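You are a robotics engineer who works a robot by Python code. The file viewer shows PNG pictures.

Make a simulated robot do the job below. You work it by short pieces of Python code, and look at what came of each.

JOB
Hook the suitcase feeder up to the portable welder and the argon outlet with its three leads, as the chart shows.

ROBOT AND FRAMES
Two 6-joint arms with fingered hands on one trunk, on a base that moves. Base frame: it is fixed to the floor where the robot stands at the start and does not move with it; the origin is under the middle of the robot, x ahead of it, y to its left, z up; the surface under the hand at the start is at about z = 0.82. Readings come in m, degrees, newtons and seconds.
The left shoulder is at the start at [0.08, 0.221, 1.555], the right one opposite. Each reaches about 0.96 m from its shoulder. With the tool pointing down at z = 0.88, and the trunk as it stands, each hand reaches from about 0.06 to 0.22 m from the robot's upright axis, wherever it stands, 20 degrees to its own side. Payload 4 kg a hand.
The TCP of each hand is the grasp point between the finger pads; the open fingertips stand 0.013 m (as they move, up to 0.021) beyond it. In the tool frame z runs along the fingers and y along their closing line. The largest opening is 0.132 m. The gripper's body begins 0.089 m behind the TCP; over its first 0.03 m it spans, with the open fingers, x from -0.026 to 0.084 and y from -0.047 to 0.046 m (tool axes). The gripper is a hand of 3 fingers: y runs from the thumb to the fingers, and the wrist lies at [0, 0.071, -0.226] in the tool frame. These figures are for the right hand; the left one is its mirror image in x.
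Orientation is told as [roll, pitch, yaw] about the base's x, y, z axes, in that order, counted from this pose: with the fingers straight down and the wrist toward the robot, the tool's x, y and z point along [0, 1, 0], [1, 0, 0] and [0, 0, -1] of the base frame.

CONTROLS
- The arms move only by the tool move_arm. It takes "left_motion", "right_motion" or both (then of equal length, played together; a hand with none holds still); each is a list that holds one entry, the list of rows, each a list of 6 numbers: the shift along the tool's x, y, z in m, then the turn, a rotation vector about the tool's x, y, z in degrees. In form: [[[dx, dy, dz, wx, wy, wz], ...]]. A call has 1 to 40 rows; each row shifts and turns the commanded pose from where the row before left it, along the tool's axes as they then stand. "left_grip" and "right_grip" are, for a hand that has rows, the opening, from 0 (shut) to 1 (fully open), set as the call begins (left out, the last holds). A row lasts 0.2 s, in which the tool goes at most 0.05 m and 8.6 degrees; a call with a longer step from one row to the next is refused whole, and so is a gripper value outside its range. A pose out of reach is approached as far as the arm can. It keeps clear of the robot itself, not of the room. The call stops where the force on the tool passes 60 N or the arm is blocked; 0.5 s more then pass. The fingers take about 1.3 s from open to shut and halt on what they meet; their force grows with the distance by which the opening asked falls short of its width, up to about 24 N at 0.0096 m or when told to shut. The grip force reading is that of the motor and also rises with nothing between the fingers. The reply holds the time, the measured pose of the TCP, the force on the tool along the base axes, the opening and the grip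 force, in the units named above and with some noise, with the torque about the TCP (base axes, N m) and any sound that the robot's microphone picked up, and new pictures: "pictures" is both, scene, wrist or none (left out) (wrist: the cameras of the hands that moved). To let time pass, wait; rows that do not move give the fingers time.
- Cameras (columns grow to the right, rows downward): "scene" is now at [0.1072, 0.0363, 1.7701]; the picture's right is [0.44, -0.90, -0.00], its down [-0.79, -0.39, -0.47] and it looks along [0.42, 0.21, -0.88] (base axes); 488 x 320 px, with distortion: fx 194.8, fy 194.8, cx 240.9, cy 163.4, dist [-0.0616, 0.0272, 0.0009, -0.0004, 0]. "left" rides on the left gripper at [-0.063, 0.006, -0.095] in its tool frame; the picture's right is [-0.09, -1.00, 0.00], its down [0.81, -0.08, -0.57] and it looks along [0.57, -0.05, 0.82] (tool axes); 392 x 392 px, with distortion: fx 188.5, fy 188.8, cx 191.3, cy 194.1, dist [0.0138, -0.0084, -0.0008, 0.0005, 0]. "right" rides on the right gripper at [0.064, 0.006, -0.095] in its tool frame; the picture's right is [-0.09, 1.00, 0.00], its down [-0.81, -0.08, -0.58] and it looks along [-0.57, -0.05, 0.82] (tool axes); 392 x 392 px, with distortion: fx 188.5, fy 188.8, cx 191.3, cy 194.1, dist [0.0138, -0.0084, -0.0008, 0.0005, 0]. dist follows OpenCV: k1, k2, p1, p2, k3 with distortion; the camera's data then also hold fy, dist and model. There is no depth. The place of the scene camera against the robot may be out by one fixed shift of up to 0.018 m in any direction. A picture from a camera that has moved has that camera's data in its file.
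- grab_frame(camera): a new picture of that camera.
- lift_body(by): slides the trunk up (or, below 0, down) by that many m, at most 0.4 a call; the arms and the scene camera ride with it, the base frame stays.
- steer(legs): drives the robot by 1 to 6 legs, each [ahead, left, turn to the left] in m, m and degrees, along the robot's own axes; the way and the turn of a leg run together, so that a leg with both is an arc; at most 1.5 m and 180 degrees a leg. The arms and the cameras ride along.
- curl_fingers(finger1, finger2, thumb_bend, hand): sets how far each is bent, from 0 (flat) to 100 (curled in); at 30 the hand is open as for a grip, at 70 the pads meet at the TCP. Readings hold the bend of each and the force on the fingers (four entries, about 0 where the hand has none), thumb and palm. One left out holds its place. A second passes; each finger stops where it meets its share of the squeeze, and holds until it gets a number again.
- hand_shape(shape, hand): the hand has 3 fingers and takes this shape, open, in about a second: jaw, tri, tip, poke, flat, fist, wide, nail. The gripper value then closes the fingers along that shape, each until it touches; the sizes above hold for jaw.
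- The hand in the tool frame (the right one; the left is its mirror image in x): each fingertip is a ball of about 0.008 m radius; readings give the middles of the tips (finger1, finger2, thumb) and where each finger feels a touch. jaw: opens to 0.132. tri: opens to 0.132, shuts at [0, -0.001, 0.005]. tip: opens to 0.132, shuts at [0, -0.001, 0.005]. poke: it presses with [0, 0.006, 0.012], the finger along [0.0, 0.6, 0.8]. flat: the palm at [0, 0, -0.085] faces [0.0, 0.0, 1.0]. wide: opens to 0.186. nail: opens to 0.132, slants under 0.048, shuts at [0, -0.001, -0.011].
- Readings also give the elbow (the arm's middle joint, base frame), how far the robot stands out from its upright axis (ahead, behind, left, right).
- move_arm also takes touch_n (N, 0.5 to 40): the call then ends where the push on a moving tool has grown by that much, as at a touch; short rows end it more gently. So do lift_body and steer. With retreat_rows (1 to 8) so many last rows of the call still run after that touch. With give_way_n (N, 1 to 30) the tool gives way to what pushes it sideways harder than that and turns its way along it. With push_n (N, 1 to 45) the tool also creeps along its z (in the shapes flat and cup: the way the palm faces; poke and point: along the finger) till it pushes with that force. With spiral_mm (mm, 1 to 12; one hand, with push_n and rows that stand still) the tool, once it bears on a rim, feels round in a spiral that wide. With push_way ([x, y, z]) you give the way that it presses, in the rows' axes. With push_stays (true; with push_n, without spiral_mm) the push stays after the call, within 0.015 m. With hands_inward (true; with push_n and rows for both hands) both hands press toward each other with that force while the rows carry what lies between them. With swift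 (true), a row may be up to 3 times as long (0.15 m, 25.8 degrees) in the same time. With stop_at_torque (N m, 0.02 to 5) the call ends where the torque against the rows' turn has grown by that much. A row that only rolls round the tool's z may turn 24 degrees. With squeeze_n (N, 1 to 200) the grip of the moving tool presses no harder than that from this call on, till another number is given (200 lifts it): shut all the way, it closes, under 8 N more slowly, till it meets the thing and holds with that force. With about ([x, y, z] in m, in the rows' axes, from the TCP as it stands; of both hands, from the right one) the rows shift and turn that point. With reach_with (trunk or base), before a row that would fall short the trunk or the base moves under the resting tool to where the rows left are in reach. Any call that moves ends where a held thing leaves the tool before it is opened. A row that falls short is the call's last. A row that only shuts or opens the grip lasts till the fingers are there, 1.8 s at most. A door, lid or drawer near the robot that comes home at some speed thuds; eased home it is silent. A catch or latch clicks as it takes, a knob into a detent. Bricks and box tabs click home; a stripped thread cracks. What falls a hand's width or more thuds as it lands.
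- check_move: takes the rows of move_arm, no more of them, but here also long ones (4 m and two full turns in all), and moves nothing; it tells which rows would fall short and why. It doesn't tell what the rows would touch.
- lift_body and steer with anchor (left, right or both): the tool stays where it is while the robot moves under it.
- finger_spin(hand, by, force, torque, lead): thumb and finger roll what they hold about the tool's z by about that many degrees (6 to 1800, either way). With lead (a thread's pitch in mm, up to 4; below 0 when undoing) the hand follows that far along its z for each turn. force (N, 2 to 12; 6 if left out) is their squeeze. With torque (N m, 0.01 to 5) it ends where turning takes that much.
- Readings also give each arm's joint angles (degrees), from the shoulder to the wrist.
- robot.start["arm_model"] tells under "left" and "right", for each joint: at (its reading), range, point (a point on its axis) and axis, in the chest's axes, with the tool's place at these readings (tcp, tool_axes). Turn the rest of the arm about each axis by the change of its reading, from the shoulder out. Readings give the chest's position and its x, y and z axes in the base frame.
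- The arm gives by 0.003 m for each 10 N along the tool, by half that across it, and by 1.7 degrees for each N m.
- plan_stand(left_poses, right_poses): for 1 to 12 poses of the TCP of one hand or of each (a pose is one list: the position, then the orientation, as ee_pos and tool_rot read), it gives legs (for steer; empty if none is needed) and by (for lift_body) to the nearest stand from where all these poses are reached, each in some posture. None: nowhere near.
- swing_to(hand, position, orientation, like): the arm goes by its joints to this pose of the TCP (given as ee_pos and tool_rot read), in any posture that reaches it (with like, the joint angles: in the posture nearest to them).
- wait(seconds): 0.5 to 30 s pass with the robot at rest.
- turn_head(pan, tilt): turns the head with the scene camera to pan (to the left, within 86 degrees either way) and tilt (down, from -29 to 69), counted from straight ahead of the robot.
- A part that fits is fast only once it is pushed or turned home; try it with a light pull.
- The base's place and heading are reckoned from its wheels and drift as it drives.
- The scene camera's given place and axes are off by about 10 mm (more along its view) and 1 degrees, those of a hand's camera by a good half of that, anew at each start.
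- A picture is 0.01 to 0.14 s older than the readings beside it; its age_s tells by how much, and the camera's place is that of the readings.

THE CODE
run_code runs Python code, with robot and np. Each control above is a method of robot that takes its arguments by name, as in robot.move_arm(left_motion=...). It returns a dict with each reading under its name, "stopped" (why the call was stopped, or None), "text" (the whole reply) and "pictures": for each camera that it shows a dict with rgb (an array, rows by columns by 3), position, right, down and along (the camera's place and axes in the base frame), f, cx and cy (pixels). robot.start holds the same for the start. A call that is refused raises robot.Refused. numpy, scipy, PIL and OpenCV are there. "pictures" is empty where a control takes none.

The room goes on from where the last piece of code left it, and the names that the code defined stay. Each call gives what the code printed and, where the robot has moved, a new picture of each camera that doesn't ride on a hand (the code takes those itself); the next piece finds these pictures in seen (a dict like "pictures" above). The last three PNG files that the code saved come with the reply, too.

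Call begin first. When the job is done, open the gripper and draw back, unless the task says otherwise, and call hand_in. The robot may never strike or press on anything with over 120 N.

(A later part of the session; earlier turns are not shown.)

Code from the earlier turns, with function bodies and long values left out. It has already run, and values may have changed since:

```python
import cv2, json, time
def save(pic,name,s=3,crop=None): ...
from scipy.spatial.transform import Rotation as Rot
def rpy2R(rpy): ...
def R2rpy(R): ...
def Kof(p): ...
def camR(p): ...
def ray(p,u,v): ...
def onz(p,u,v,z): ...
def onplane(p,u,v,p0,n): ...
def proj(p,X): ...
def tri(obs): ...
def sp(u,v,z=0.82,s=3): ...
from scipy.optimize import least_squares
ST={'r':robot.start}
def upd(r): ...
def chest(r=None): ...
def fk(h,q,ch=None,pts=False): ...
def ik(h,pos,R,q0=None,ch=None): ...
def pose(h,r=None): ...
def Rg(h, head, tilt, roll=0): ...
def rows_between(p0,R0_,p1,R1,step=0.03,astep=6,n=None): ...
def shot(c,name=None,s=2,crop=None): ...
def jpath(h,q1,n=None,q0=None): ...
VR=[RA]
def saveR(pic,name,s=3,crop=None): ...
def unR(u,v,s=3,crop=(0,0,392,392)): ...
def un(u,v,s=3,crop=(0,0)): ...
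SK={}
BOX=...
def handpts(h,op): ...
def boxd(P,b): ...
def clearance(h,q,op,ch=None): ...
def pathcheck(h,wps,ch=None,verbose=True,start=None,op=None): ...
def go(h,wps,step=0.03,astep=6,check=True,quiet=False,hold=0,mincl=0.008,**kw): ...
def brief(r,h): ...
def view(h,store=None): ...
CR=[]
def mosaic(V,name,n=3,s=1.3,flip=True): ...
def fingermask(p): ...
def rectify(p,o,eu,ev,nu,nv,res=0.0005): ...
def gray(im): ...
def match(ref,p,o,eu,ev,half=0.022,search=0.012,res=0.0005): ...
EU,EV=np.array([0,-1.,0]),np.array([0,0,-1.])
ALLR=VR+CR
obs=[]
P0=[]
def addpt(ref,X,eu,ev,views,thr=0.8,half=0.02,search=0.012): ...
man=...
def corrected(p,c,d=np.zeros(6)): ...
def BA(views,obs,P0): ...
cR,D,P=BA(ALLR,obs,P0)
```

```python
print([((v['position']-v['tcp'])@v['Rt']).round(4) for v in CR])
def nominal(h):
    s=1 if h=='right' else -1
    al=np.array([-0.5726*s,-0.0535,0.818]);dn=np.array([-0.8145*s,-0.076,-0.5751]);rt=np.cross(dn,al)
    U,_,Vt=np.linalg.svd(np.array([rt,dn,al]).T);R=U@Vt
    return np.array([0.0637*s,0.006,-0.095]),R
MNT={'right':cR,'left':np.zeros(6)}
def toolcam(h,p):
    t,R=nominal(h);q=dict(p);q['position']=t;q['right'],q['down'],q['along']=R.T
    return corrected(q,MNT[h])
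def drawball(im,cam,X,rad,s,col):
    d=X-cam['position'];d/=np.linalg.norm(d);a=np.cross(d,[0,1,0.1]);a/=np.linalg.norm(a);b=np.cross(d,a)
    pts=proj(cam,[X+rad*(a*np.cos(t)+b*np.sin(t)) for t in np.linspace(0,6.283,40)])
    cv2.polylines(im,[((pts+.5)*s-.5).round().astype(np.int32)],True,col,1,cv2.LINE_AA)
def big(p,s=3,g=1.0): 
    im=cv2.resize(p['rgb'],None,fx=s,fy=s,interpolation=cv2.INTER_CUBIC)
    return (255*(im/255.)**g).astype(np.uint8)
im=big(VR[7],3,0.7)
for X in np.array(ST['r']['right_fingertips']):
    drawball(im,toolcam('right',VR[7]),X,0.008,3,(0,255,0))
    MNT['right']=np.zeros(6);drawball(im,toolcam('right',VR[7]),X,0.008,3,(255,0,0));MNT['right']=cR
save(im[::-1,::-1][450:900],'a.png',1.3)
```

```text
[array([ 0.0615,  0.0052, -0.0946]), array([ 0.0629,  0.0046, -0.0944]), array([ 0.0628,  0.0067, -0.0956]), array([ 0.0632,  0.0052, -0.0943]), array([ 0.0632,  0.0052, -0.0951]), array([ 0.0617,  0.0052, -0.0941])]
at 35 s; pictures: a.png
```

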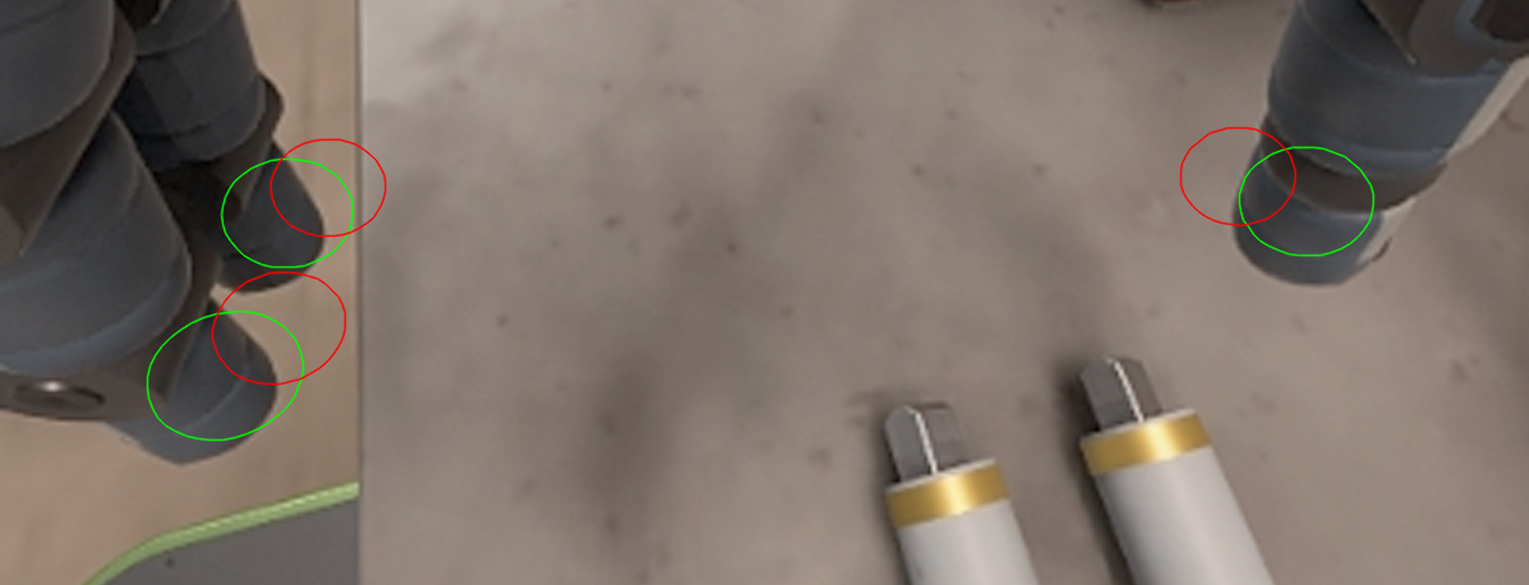

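```python
ALLc=[corrected(v,cR,d) for v,d in zip(ALLR,D)]
P0=list(P)
EX,EY=np.array([1.,0,0]),np.array([0,1.,0])
# table height from texture
for z in np.arange(0.814,0.832,0.002):
    print(round(z,3),[round(float(match(ALLc[7],ALLc[k],(x,y,z),EX,EY,0.02,0.001)[1]),2) for k,x,y in[(5,0.42,0.17),(6,0.42,0.17),(5,0.48,0.16)]],end=' | ')
save(np.hstack([rectify(ALLc[k],(0.44,0.08,0.822),-EY,-EX,400,300,0.0008) for k in(4,5,7)]),'a.png',1.3)
for pos,hd,tl in[((0.42,0.42,0.93),0,30),((0.42,0.30,0.92),-20,30),((0.43,0.2,0.87),-90,35)]:
    print(ik('left',np.array(pos),Rg('left',hd,tl),[12,-4,0,82,-45,-51,-70]))
q1,e=ik('left',np.array([0.42,0.50,0.95]),Rg('left',-10,25),[12,-4,0,82,-45,-51,-70]);W=jpath('left',q1)
pathcheck('left',W)
```

```text
0.814 [0.0, 0.85, 0.0] | 0.816 [0.0, 0.0, 0.0] | 0.818 [0.0, 0.0, 0.0] | 0.82 [0.0, 0.0, 0.0] | 0.822 [0.0, 0.0, 0.0] | 0.824 [0.0, 0.0, 0.0] | 0.826 [0.0, 0.0, 0.0] | 0.828 [0.0, 0.0, 0.0] | 0.83 [0.0, 0.0, 0.0] | 0.832 [0.0, 0.0, 0.0] | (array([ 29.1752, -17.7001,   0.    , 103.8427, -31.2581, -46.3197,
       -94.3931]), 4.950364803064117e-10)
(array([ 13.3552, -24.0295,   0.    , 106.6184, -29.7823, -41.1626,
       -96.9835]), 1.6536154774216218e-08)
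(array([   5.6623,  -13.3562,    0.    ,   94.0945,   19.4873,  -42.8463,
       -172.    ]), 0.06822096004512629)
  wp [0.4445 0.5877 0.9339] [  41.   31.    0.   50.  -26. -107.  -48.] err 0.0000 margin 7.7 {'welder': 0.043}
  wp [0.4486 0.5814 0.9258] [  41.   29.    0.   53.  -25. -104.  -53.] err 0.0000 margin 7.7 {'welder': 0.043}
  wp [0.4519 0.5749 0.9192] [  41.   26.    0.   56.  -24. -100.  -58.] err 0.0000 margin 7.7 {'welder': 0.043}
  wp [0.4544 0.5682 0.9139] [ 41.  24.   0.  59. -23. -97. -63.] err 0.0000 margin 7.7 {'welder': 0.043}
  wp [0.456  0.5615 0.9098] [ 42.  22.   0.  62. -22. -93. -68.] err 0.0000 margin 7.7 {'welder': 0.032}
  wp [0.4567 0.5547 0.9069] [ 42.  19.   0.  65. -21. -90. -73.] err 0.0000 margin 7.7 {'welder': 0.02, 'table': 0.048}
  wp [0.4567 0.5481 0.9051] [ 42.  17.   0.  68. -20. -86. -78.] err 0.0000 margin 7.7 {'welder': 0.011, 'table': 0.044}
  wp [0.4558 0.5416 0.9043] [ 42.  15.   0.  71. -19. -82. -82.] err 0.0000 margin 7.7 {'welder': 0.011, 'table': 0.041}
  wp [0.4543 0.5354 0.9045] [ 42.  12.   0.  74. -18. -79. -87.] err 0.0000 margin 7.7 {'welder': 0.011, 'table': 0.04}
  wp [0.4521 0.5296 0.9056] [ 42.  10.   0.  77. -17. -75. -92.] err 0.0000 margin 7.7 {'welder': 0.003, 'table': 0.04}
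  wp [0.4494 0.5241 0.9076] [ 43.   8.   0.  80. -16. -72. -97.] err 0.0000 margin 7.7 {'welder': 0.003, 'table': 0.04}
  wp [0.4461 0.519  0.9105] [  43.    5.    0.   83.  -15.  -68. -102.] err 0.0000 margin 7.7 {'welder': 0.003, 'table': 0.04}
  wp [0.4425 0.5145 0.9144] [  43.    3.    0.   86.  -14.  -65. -107.] err 0.0000 margin 7.7 {'welder': 0.003, 'table': 0.04}
  wp [0.4384 0.5104 0.9193] [  43.    1.    0.   89.  -13.  -61. -112.] err 0.0000 margin 7.7 {'welder': 0.003, 'table': 0.04}
  wp [0.4341 0.507  0.9252] [  43.   -2.    0.   92.  -12.  -58. -116.] err 0.0000 margin 7.7 {'welder': 0.003, 'table': 0.04}
  wp [0.4296 0.5041 0.9323] [  43.   -4.    0.   95.  -11.  -54. -121.] err 0.0000 margin 7.7 {'welder': 0.003, 'table': 0.04}
  wp [0.4249 0.5018 0.9405] [  44.   -6.    0.   98.  -10.  -51. -126.] err 0.0000 margin 7.7 {'welder': 0.003, 'table': 0.04}
  wp [0.42 0.5  0.95] [  44.   -9.    0.  101.   -9.  -47. -131.] err 0.0000 margin 7.7 {'welder': 0.003, 'table': 0.04}
at 35 s; pictures: a.png
```

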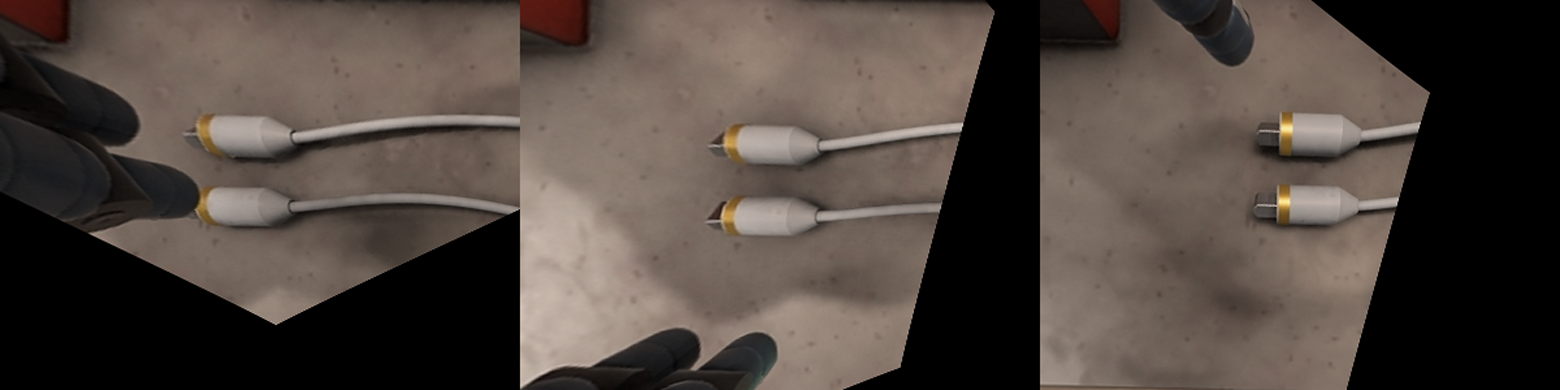

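```python
BOX['feeder'][0]=0.556;BOX['outlet'][0]=0.663;BOX['welder'][0]=0.522
q1,e=ik('left',np.array([0.37,0.48,0.95]),Rg('left',-10,20),[12,-4,0,82,-45,-51,-70]);W=jpath('left',q1)
pathcheck('left',W,verbose=False);print(ST['cl'])
r=go('left',W,astep=8.4)
CL=[];view('left',CL)
for pos,hd,tl,rl in [((0.42,0.40,0.92),-25,30,0),((0.43,0.36,0.93),-5,20,-25),((0.43,0.33,0.90),0,45,0),((0.43,0.33,0.96),0,10,0),((0.43,0.30,0.92),10,35,25),((0.42,0.27,0.92),25,35,0),((0.46,0.25,0.91),-5,30,-10),((0.46,0.36,0.91),-5,30,0)]:
    try:
        r=go('left',(pos,Rg('left',hd,tl,rl)),quiet=True);view('left',CL)
    except RuntimeError as e: print(pos,hd,e)
mosaic(CL,'a.png',flip=True)
```

```text
{'feeder': np.float64(0.365181774825322), 'welder': np.float64(0.026042322685579936), 'outlet': np.float64(0.6488982227662805), 'table': np.float64(0.03645337492568934), 'wall': np.float64(0.37236135831441675)}
left t 40.5 pos [0.3694, 0.4765, 0.9517] rot [20.1, 0.3, -100.1] F [0.3, -0.2, -0.5] T [-0.01, -0.02, 0.0] op 0.132 gf 0.1 ff [0.0, 0.0, 0.1, 0.1, 0.0, 0.0] q [45, -15, 0, 108, -12, -50, -134]
at 58 s; pictures: scene, a.png
```

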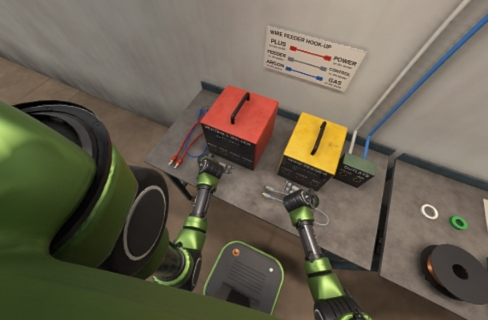

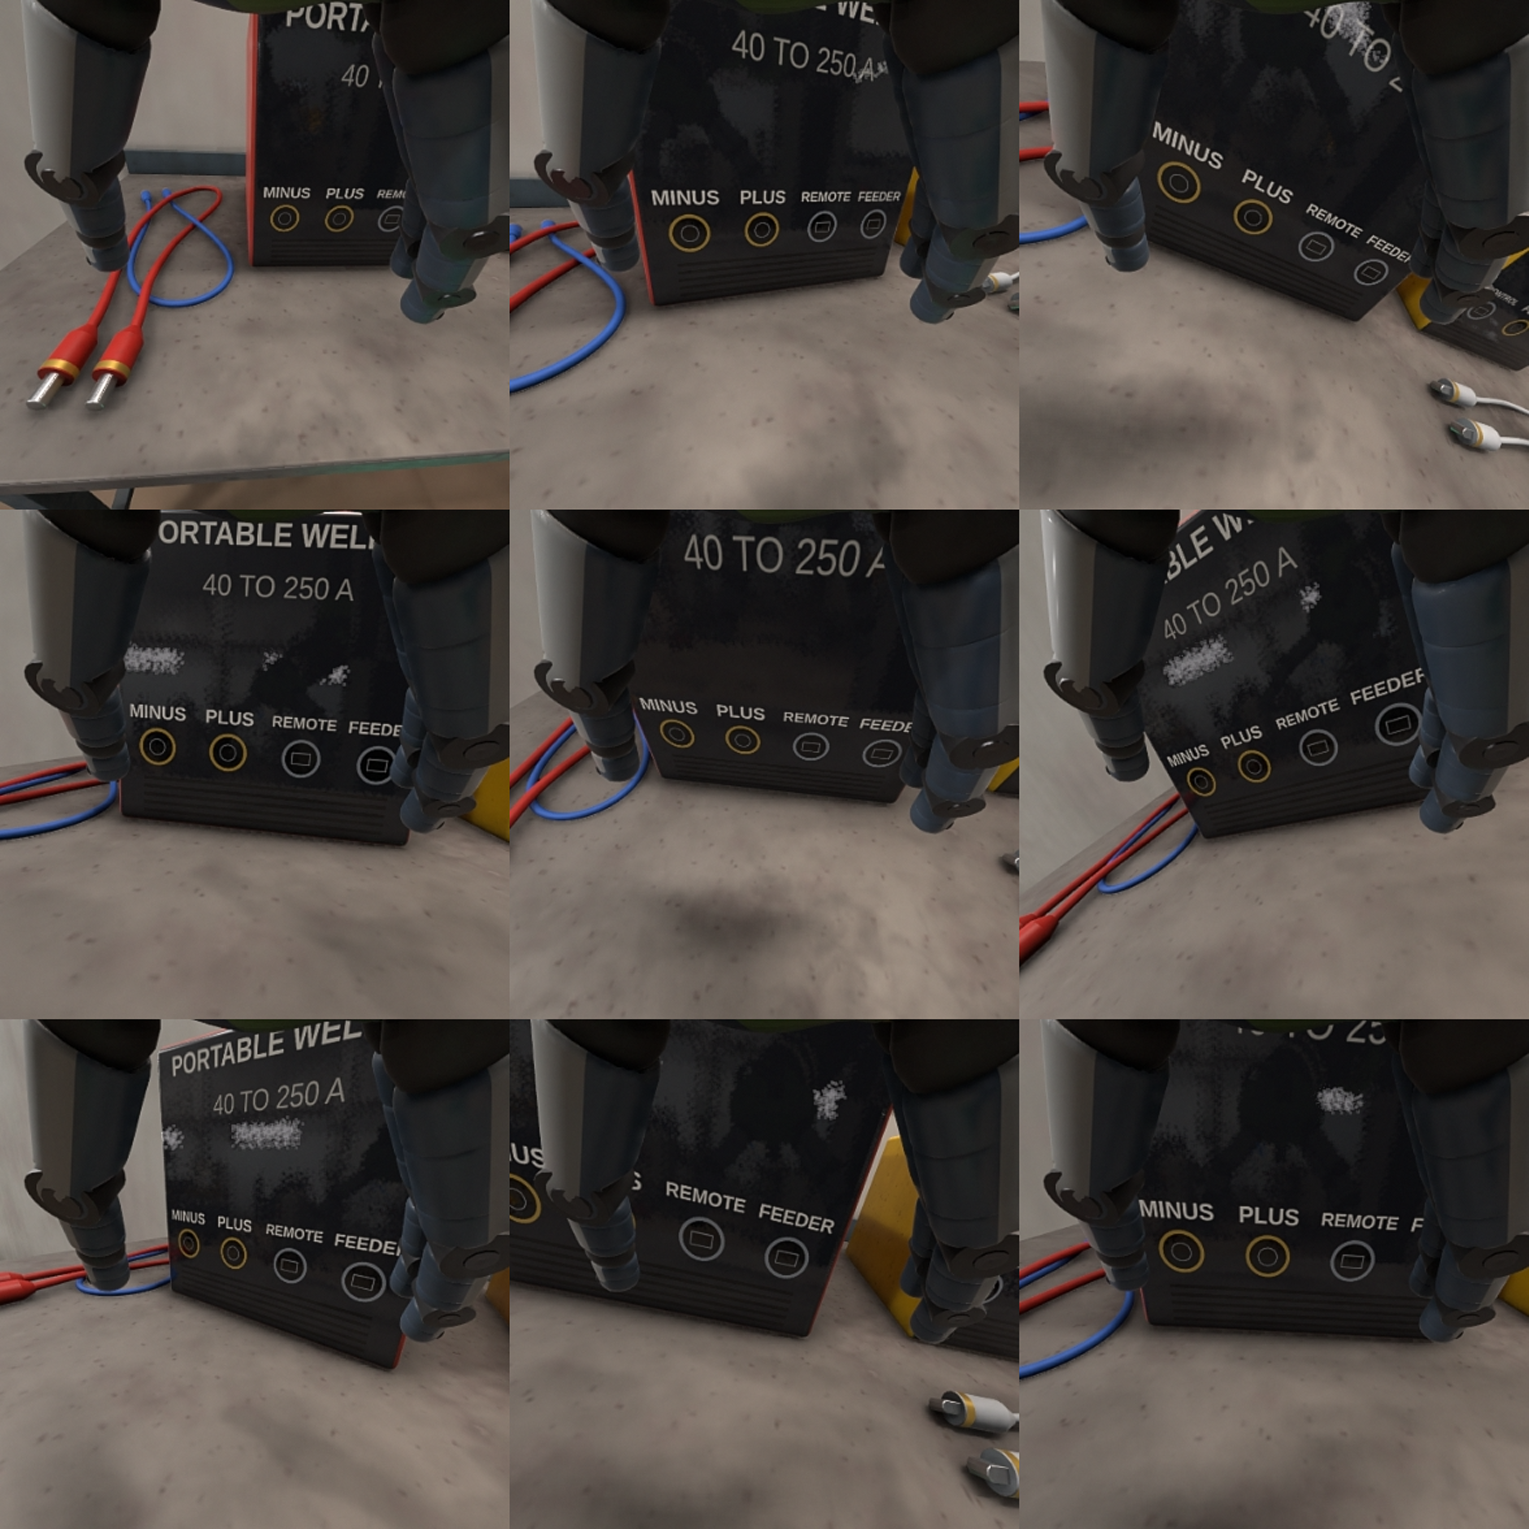

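```python
r=go('left',[((0.42,0.30,0.92),Rg('left',-20,30)),((0.43,0.20,0.88),Rg('left',-65,35))],quiet=True);v=view('left',CL);saveR(v,'a.png')
def mo(k,u,v,n=3,s=1.3): 
    u=(u+.5)/s-.5-392*(k%n);v=(v+.5)/s-.5-392*(k//n);return (CL[k],391-u,391-v)
Xp,e=tri([mo(1,762,229),mo(3,228,752),mo(6,233,1253),mo(8,1268,1256),mo(4,742,740)]);print(Xp,e)
Xf,e=tri([mo(1,873,224),mo(3,377,765),mo(6,363,1282),mo(7,786,1257),mo(5,1398,724)]);print(Xf,e)
obsL=[];P0L=[];obsR,P0R=obs,P0
obs,P0=obsL,P0L
x0=(Xp[0]+Xf[0])/2;dy=(Xp[1]-Xf[1])/2
for i in(-1,0,1,2):
    for dz in(0,0.027): print(i,dz,addpt(CL[1],(x0,Xp[1]-i*dy,Xp[2]+dz),EU,EV,CL,half=0.02 if dz==0 else 0.015))
for y in(0.36,0.33,0.3,0.27): print(addpt(CL[3],(x0,y,1.015),EU,EV,CL,half=0.018))
for y in(0.40,0.36,0.3): print(addpt(CL[3],(x0,y,1.055),EU,EV,CL,half=0.018))
cL,DL,PL=BA(CL,obsL,P0L);print(PL);print(DL*1000)
```

```text
wp [0.42 0.3  0.92] [ 13. -24.   0. 106. -30. -41. -97.] err 0.0000 margin 40.6 {'welder': 0.038}
  wp [0.43 0.2  0.88] [  13.  -18.    0.   95.   29.  -32. -172.] err 0.0099 margin 0.0 {'welder': 0.009, 'table': 0.037}
Traceback (most recent call last):
  File "code20", line 2, in <module>
    r=go('left',[((0.42,0.30,0.92),Rg('left',-20,30)),((0.43,0.20,0.88),Rg('left',-65,35))],quiet=True);v=view('left',CL);saveR(v,'a.png')
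  File "code13", line 37, in go
    pathcheck(h,wps,op=op); raise RuntimeError('path not ok')
                            ^^^^^^^^^^^^^^^^^^^^^^^^^^^^^^^^^
RuntimeError: path not ok
at 58 s; pictures: none, as the robot has not moved
```

```python
r=go('left',[((0.42,0.30,0.92),Rg('left',-20,30)),((0.42,0.17,0.885),Rg('left',-55,28))]);v=view('left',CL);saveR(v,'a.png')
def mo(k,u,v,n=3,s=1.3): 
    u=(u+.5)/s-.5-392*(k%n);v=(v+.5)/s-.5-392*(k//n);return (CL[k],391-u,391-v)
Xp,e=tri([mo(1,762,229),mo(3,228,752),mo(6,233,1253),mo(8,1268,1256),mo(4,742,740)]);print(Xp,e)
Xf,e=tri([mo(1,873,224),mo(3,377,765),mo(6,363,1282),mo(7,786,1257),mo(5,1398,724)]);print(Xf,e)
obsL=[];P0L=[];obsR,P0R=obs,P0
obs,P0=obsL,P0L
x0=(Xp[0]+Xf[0])/2;dy=(Xp[1]-Xf[1])/2
for i in(-1,0,1,2):
    for dz in(0,0.027): print(i,dz,addpt(CL[1],(x0,Xp[1]-i*dy,Xp[2]+dz),EU,EV,CL,half=0.02 if dz==0 else 0.015))
for y in(0.36,0.33,0.3,0.27): print(addpt(CL[3],(x0,y,1.015),EU,EV,CL,half=0.018))
for y in(0.40,0.36,0.3): print(addpt(CL[3],(x0,y,1.055),EU,EV,CL,half=0.018))
cL,DL,PL=BA(CL,obsL,P0L);print(PL);print(DL*1000)
```

```text
left t 60.4 pos [0.4215, 0.1687, 0.8843] rot [28.2, 0.3, -145.0] F [0.8, 1.5, -0.5] T [0.02, -0.01, -0.02] op 0.132 gf 0.1 ff [0.1, 0.1, 0.0, 0.0, 0.1, 0.1] q [-2, -22, 0, 100, -11, -30, -126]  
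[0.5354 0.3642 0.8922] [0.0001, 0.0003, 0.0006, 0.0011, 0.0007]
[0.534  0.2329 0.8912] [0.002, 0.0008, 0.0007, 0.0014, 0.0018]
-1 0 [0, 1, 2, 3, 4, 5, 6, 8]
-1 0.027 [0, 1, 2, 3, 4, 5, 6, 8]
0 0 [0, 1, 2, 3, 4, 5, 6, 8]
0 0.027 [0, 1, 2, 3, 4, 5, 6, 8]
1 0 [0, 1, 2, 3, 4, 5, 6, 7, 8]
1 0.027 [1, 2, 3, 4, 5, 6, 7, 8]
2 0 [1, 2, 3, 4, 5, 6, 7]
2 0.027 [1, 2, 3, 4, 5, 6, 7]
[1, 3, 4]
[1, 3, 4, 5]
[1, 3, 4, 5]
[3, 6]
[0, 3, 6]
[3, 6]
[3, 6]
mount [-0.8674 -0.4085 -0.2259] [-0.7401  0.0756 -0.636 ] sd [1.4153 1.4986 1.7137] [0.1994 0.2139 0.2427] rms px 0.03434942996384503
[[0.5369 0.4293 0.8935]
 [0.537  0.4297 0.9207]
 [0.5358 0.3636 0.8949]
 [0.5359 0.3638 0.9219]
 [0.5348 0.2988 0.8963]
 [0.5348 0.2989 0.9231]
 [0.5338 0.2348 0.8976]
 [0.5338 0.2349 0.9242]
 [0.5361 0.3608 1.0194]
 [0.5356 0.3304 1.0194]
 [0.5352 0.3001 1.0195]
 [0.5347 0.27   1.0195]
 [0.5367 0.4024 1.0605]
 [0.5361 0.3614 1.0604]
 [0.5347 0.3004 1.0599]]
[[ 0.1312  0.3505  0.0798 -0.0677 -0.1338  0.5343]
 [ 0.3265 -0.1396  0.239  -0.0692 -0.1875 -0.1778]
 [ 0.3705 -0.2719 -0.567  -0.1149  0.477  -0.0289]
 [-0.1687 -0.4862  0.4872  0.2685 -1.004  -0.4644]
 [-0.3207 -0.1636  0.2678 -0.3618  0.0102  0.1203]
 [-0.3396  0.0599 -0.8727 -0.3305  0.9409  0.2155]
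 [ 0.269  -0.0134  0.0684  0.4907 -0.0729 -0.2938]
 [-0.4438  0.231   0.3135 -0.0073 -0.1848  0.334 ]
 [ 0.1662  0.4325 -0.1219  0.1322  0.0808  0.4398]
 [ 0.     -0.     -0.      0.      0.      0.    ]]
at 61 s; pictures: scene, a.png
```

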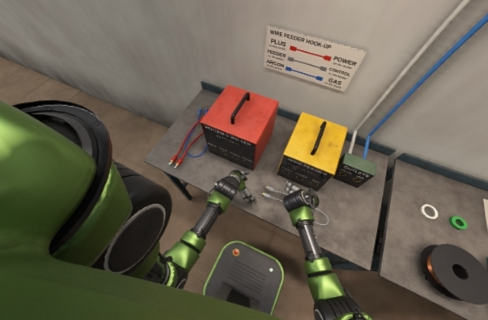

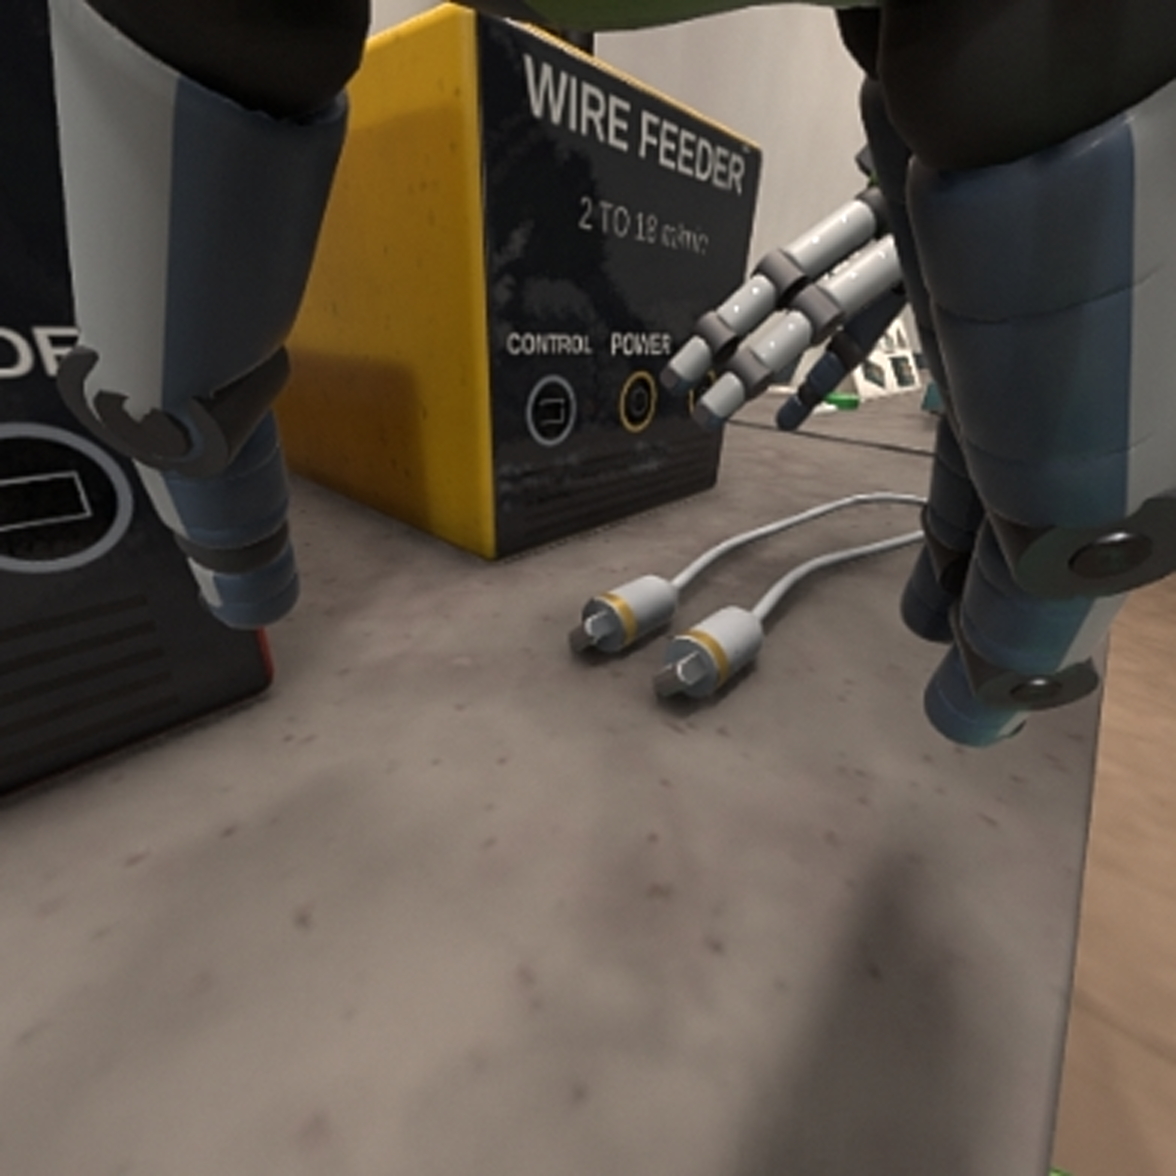

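```python
MNT['left']=cL
CLc=[corrected(v,cL,d) for v,d in zip(CL,DL)]
from scipy.signal import fftconvolve
def ringfit(p,X,head=-1.1,rad=None,res=0.0004,search=0.012):
    a=np.radians(head);eu=np.array([np.sin(a),-np.cos(a),0]);n=int(2*(0.022+search)/res)|1
    im=rectify(p,X,eu,EV,n,n,res).astype('f4');g=cv2.GaussianBlur(im[...,:2].mean(2),(0,0),0.8)
    best=None
    for r0 in (np.arange(0.0145,0.0185,0.0005) if rad is None else [rad]):
        m=int(2*0.0215/res)|1;yy,xx=np.mgrid[:m,:m]-(m-1)/2;rr=np.hypot(xx,yy)*res
        T=np.exp(-((rr-r0)/0.0011)**2).astype('f4')
        C=cv2.matchTemplate(g,T,cv2.TM_CCOEFF_NORMED);j,i=np.unravel_index(C.argmax(),C.shape)
        if min(i,j)==0 or i==C.shape[1]-1 or j==C.shape[0]-1: continue
        di=0.5*(C[j,i-1]-C[j,i+1])/(C[j,i-1]-2*C[j,i]+C[j,i+1]);dj=0.5*(C[j-1,i]-C[j+1,i])/(C[j-1,i]-2*C[j,i]+C[j+1,i])
        if best is None or C[j,i]>best[0]: best=(float(C[j,i]),np.array(X)+(i+di-(n-m)/2)*res*eu+(j+dj-(n-m)/2)*res*EV,r0)
    return best or (0,None,0)
for name,X,V in[('PLUS',(0.5358,0.364,0.896),CLc),('FEEDER',(0.5338,0.235,0.896),CLc),('CONTROL',(0.5612,0.033,0.898),ALLc),('POWER',(0.5597,-0.0385,0.898),ALLc),('GAS',(0.5582,-0.109,0.898),ALLc),('ARGON',(0.6683,-0.226,0.897),ALLc),('AIR',(0.666,-0.297,0.897),ALLc)]:
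    F=[ringfit(v,X) for v in V];F=[f for f in F if f[0]>0.6]
    SK[name]=np.median([f[1] for f in F],0);print(name,SK[name],np.std([f[1] for f in F],0),len(F),np.median([f[2] for f in F]))
print('CONTROL seen by left',ringfit(CLc[-1],SK['CONTROL']))
save((255*(rectify(CLc[8],(0.535,0.33,0.896),EU,EV,700,250,0.0002)/255.)**0.6).astype('u1'),'b.png',2)
u,v_=unR(660,640);saveR(CL[-1],'a.png',14,(int(u-40),int(v_-28),int(u+40),int(v_+28)))
```

```text
PLUS [0.5358 0.3641 0.8946] [0. 0. 0.] 8 0.015500000000000002
FEEDER [0.5338 0.2329 0.8945] [0. 0. 0.] 7 0.015500000000000002
CONTROL [0.5612 0.0347 0.8955] [0.     0.0001 0.    ] 8 0.015500000000000002
POWER [ 0.5597 -0.037   0.8954] [0. 0. 0.] 9 0.015500000000000002
GAS [ 0.5582 -0.1085  0.8952] [0.     0.0001 0.0001] 8 0.015500000000000002
ARGON [ 0.6683 -0.2254  0.8955] [0.     0.0001 0.0002] 4 0.015500000000000002
AIR [ 0.666  -0.2962  0.8957] [0.     0.0003 0.0002] 4 0.015500000000000002
CONTROL seen by left (0.8427011370658875, array([0.5613, 0.0358, 0.8955]), np.float64(0.015500000000000002))
at 61 s; pictures: b.png, a.png
```

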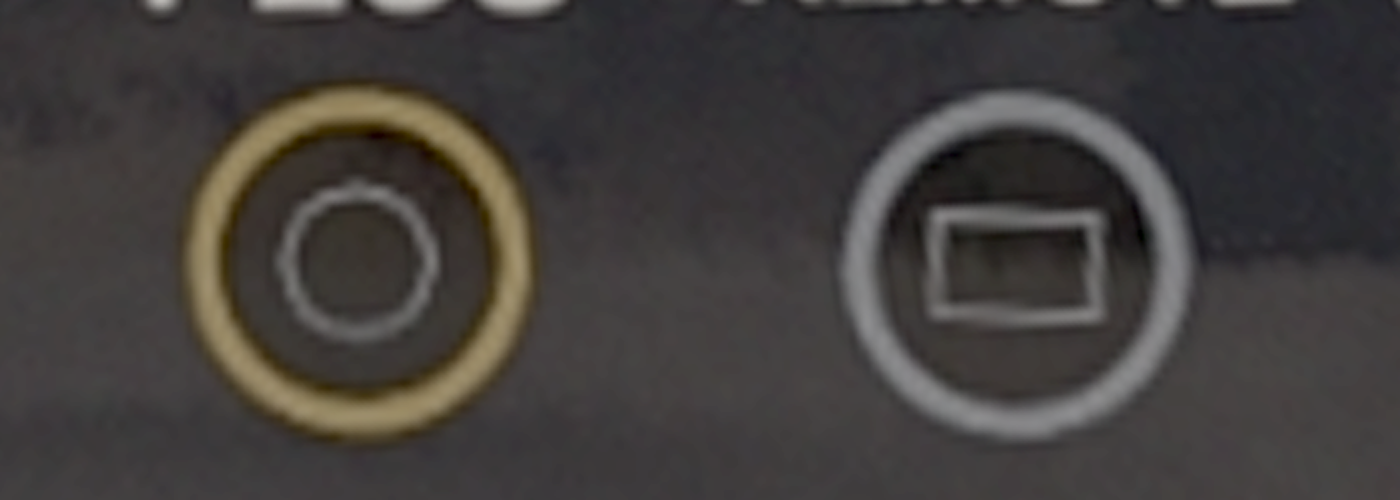

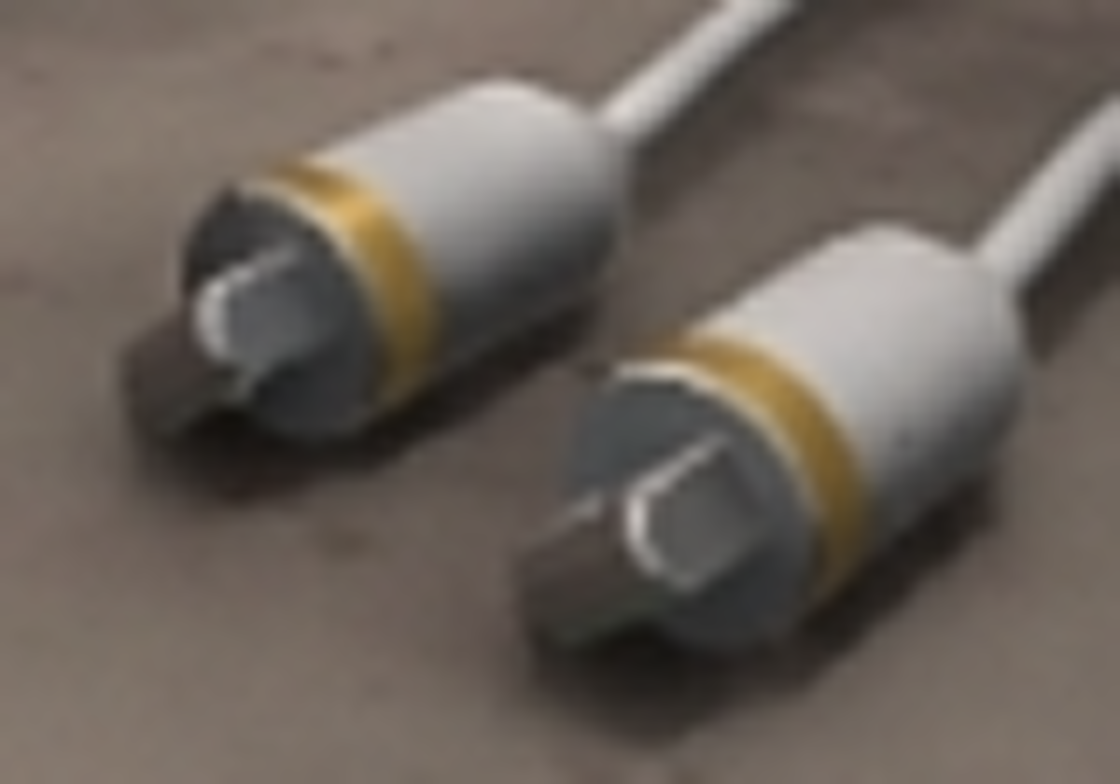

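```python
def gridview(p,o,eu,ev,w,h,res=0.0002,g=0.8,tick=0.01):
    nu,nv=int(w/res),int(h/res);im=rectify(p,o,eu,ev,nu,nv,res);im=(255*(im/255.)**g).astype('u1').copy()
    o=np.array(o,float);eu=np.array(eu,float);ev=np.array(ev,float);cu,cv_=o@eu,o@ev
    su=np.sign(eu[np.abs(eu).argmax()]);sv=np.sign(ev[np.abs(ev).argmax()])
    for t in np.arange(np.ceil((cu-w/2)/tick),np.floor((cu+w/2)/tick)+1)*tick:
        x=int(round((t-cu)/res+(nu-1)/2));cv2.putText(im,'%d'%round(t*su*1000),(x-14,12),0,0.4,(255,255,0),1,cv2.LINE_AA)
        for s in np.arange(np.ceil((cv_-h/2)/tick),np.floor((cv_+h/2)/tick)+1)*tick:
            y=int(round((s-cv_)/res+(nv-1)/2));cv2.drawMarker(im,(x,y),(0,255,0),cv2.MARKER_CROSS,5,1)
    for s in np.arange(np.ceil((cv_-h/2)/tick),np.floor((cv_+h/2)/tick)+1)*tick:
        y=int(round((s-cv_)/res+(nv-1)/2));cv2.putText(im,'%d'%round(s*sv*1000),(0,y+4),0,0.4,(255,255,0),1,cv2.LINE_AA)
    return im
save(gridview(ALLc[7],(0.45,0.08,0.832),-EY,-EX,0.13,0.10,0.0001),'a.png',1)
save(np.vstack([np.hstack([gridview(CLc[k],(0.45,y,0.832),-EX,EV,0.08,0.04,0.0001) for y in(0.104,0.118)]) for k in(9,7)]),'b.png',1)
```

```text
at 61 s; pictures: a.png, b.png
```

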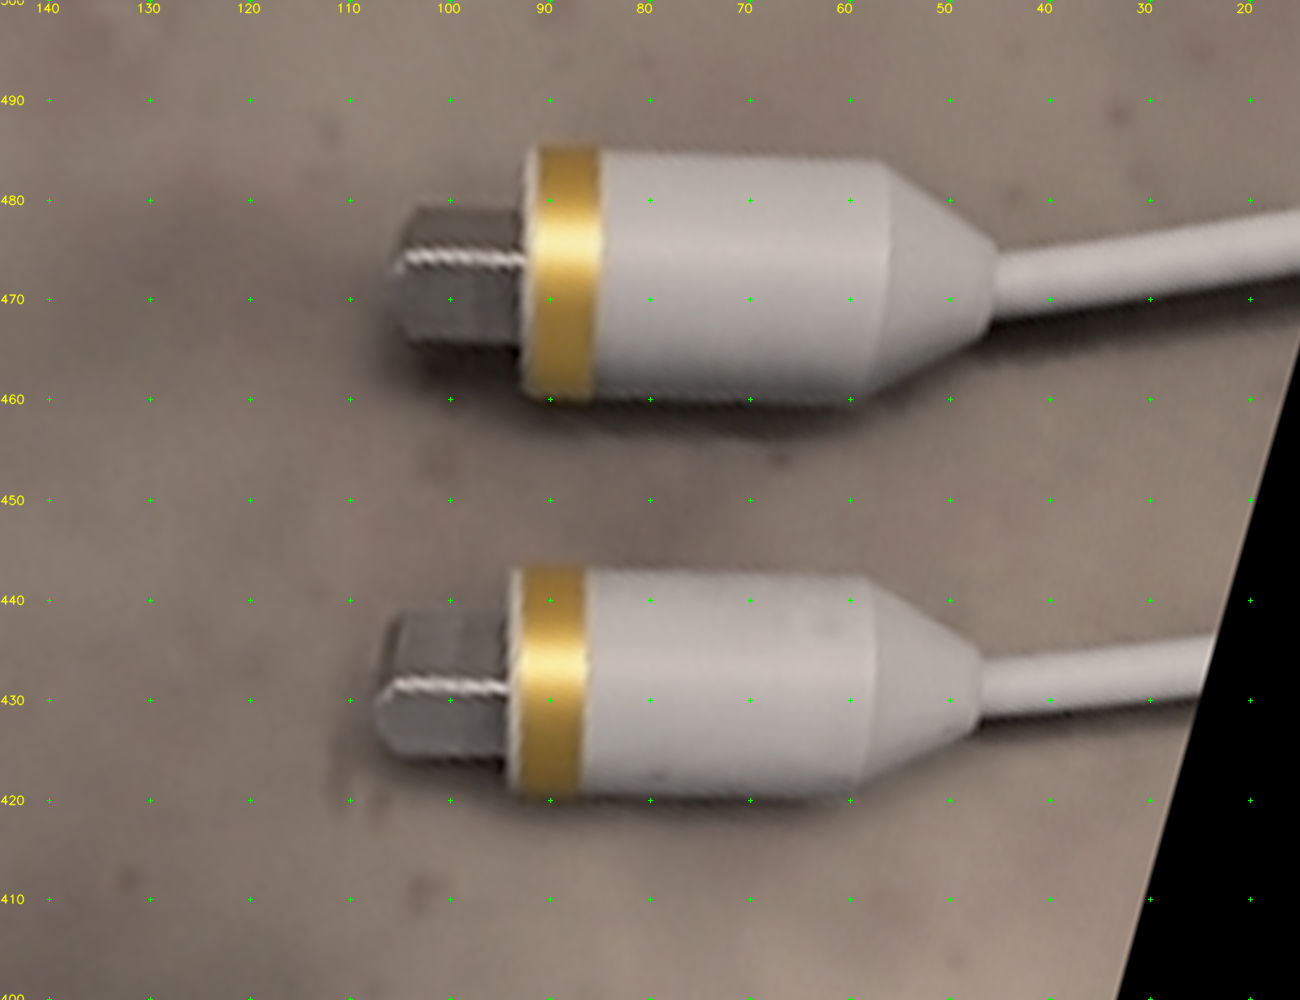

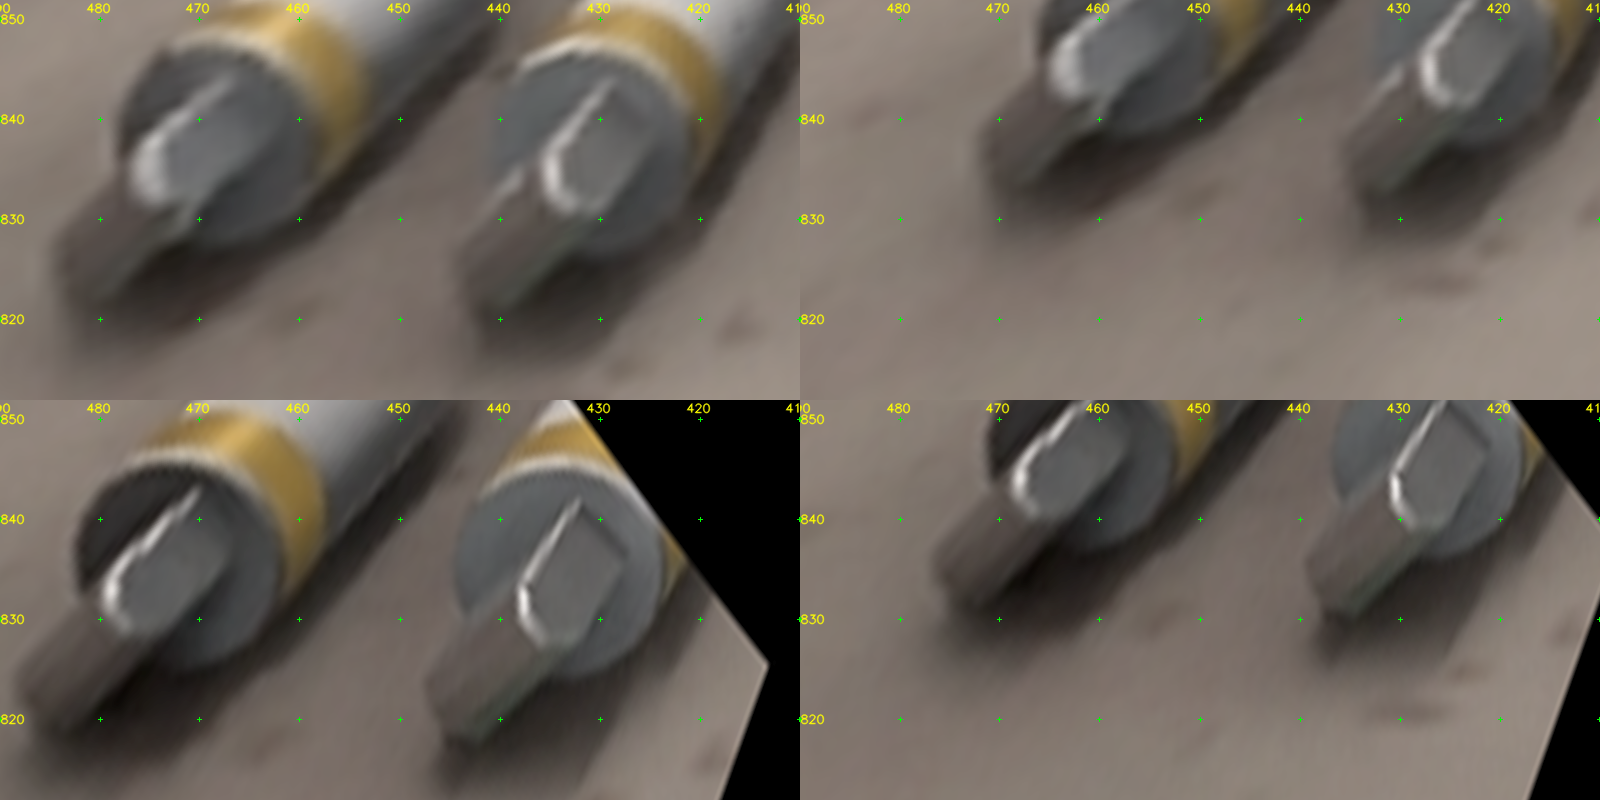

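```python
def cam(h):
    return corrected(view(h),MNT[h])
def grip(h,op,n=1,**kw):
    r=upd(robot.move_arm(**{h+'_motion':[[[0.]*6]*n],h+'_grip':float(np.clip(op/0.132,0,1))},**kw));return r
r=go('right',[((0.45,-0.02,0.92),Rg('right',40,20)),((0.4315,0.06,0.885),Rg('right',90,10))],grip=0.022/0.132)
print(r['right_fingertips'],r['right_bend'])
a=cam('left');b=cam('right');saveR(a,'a.png',3);saveR(b,'b.png',3)
```

```text
right t 64.5 pos [0.4317, 0.06, 0.8839] rot [-10.1, -0.1, 179.8] F [0.3, 0.5, -0.3] T [0.02, 0.01, 0.02] op 0.0222 gf 0.0 ff [0.0, 0.1, 0.1, 0.0, 0.1, 0.0] q [-41, -1, 0, 85, -25, -50, -125]  
[[0.0118, 0.0192, 0.0046], [-0.0123, 0.0191, 0.0045], [-0.0004, -0.0196, 0.0047]] [63.0, 63.0, 63.0]
at 65 s; pictures: scene, a.png, b.png
```

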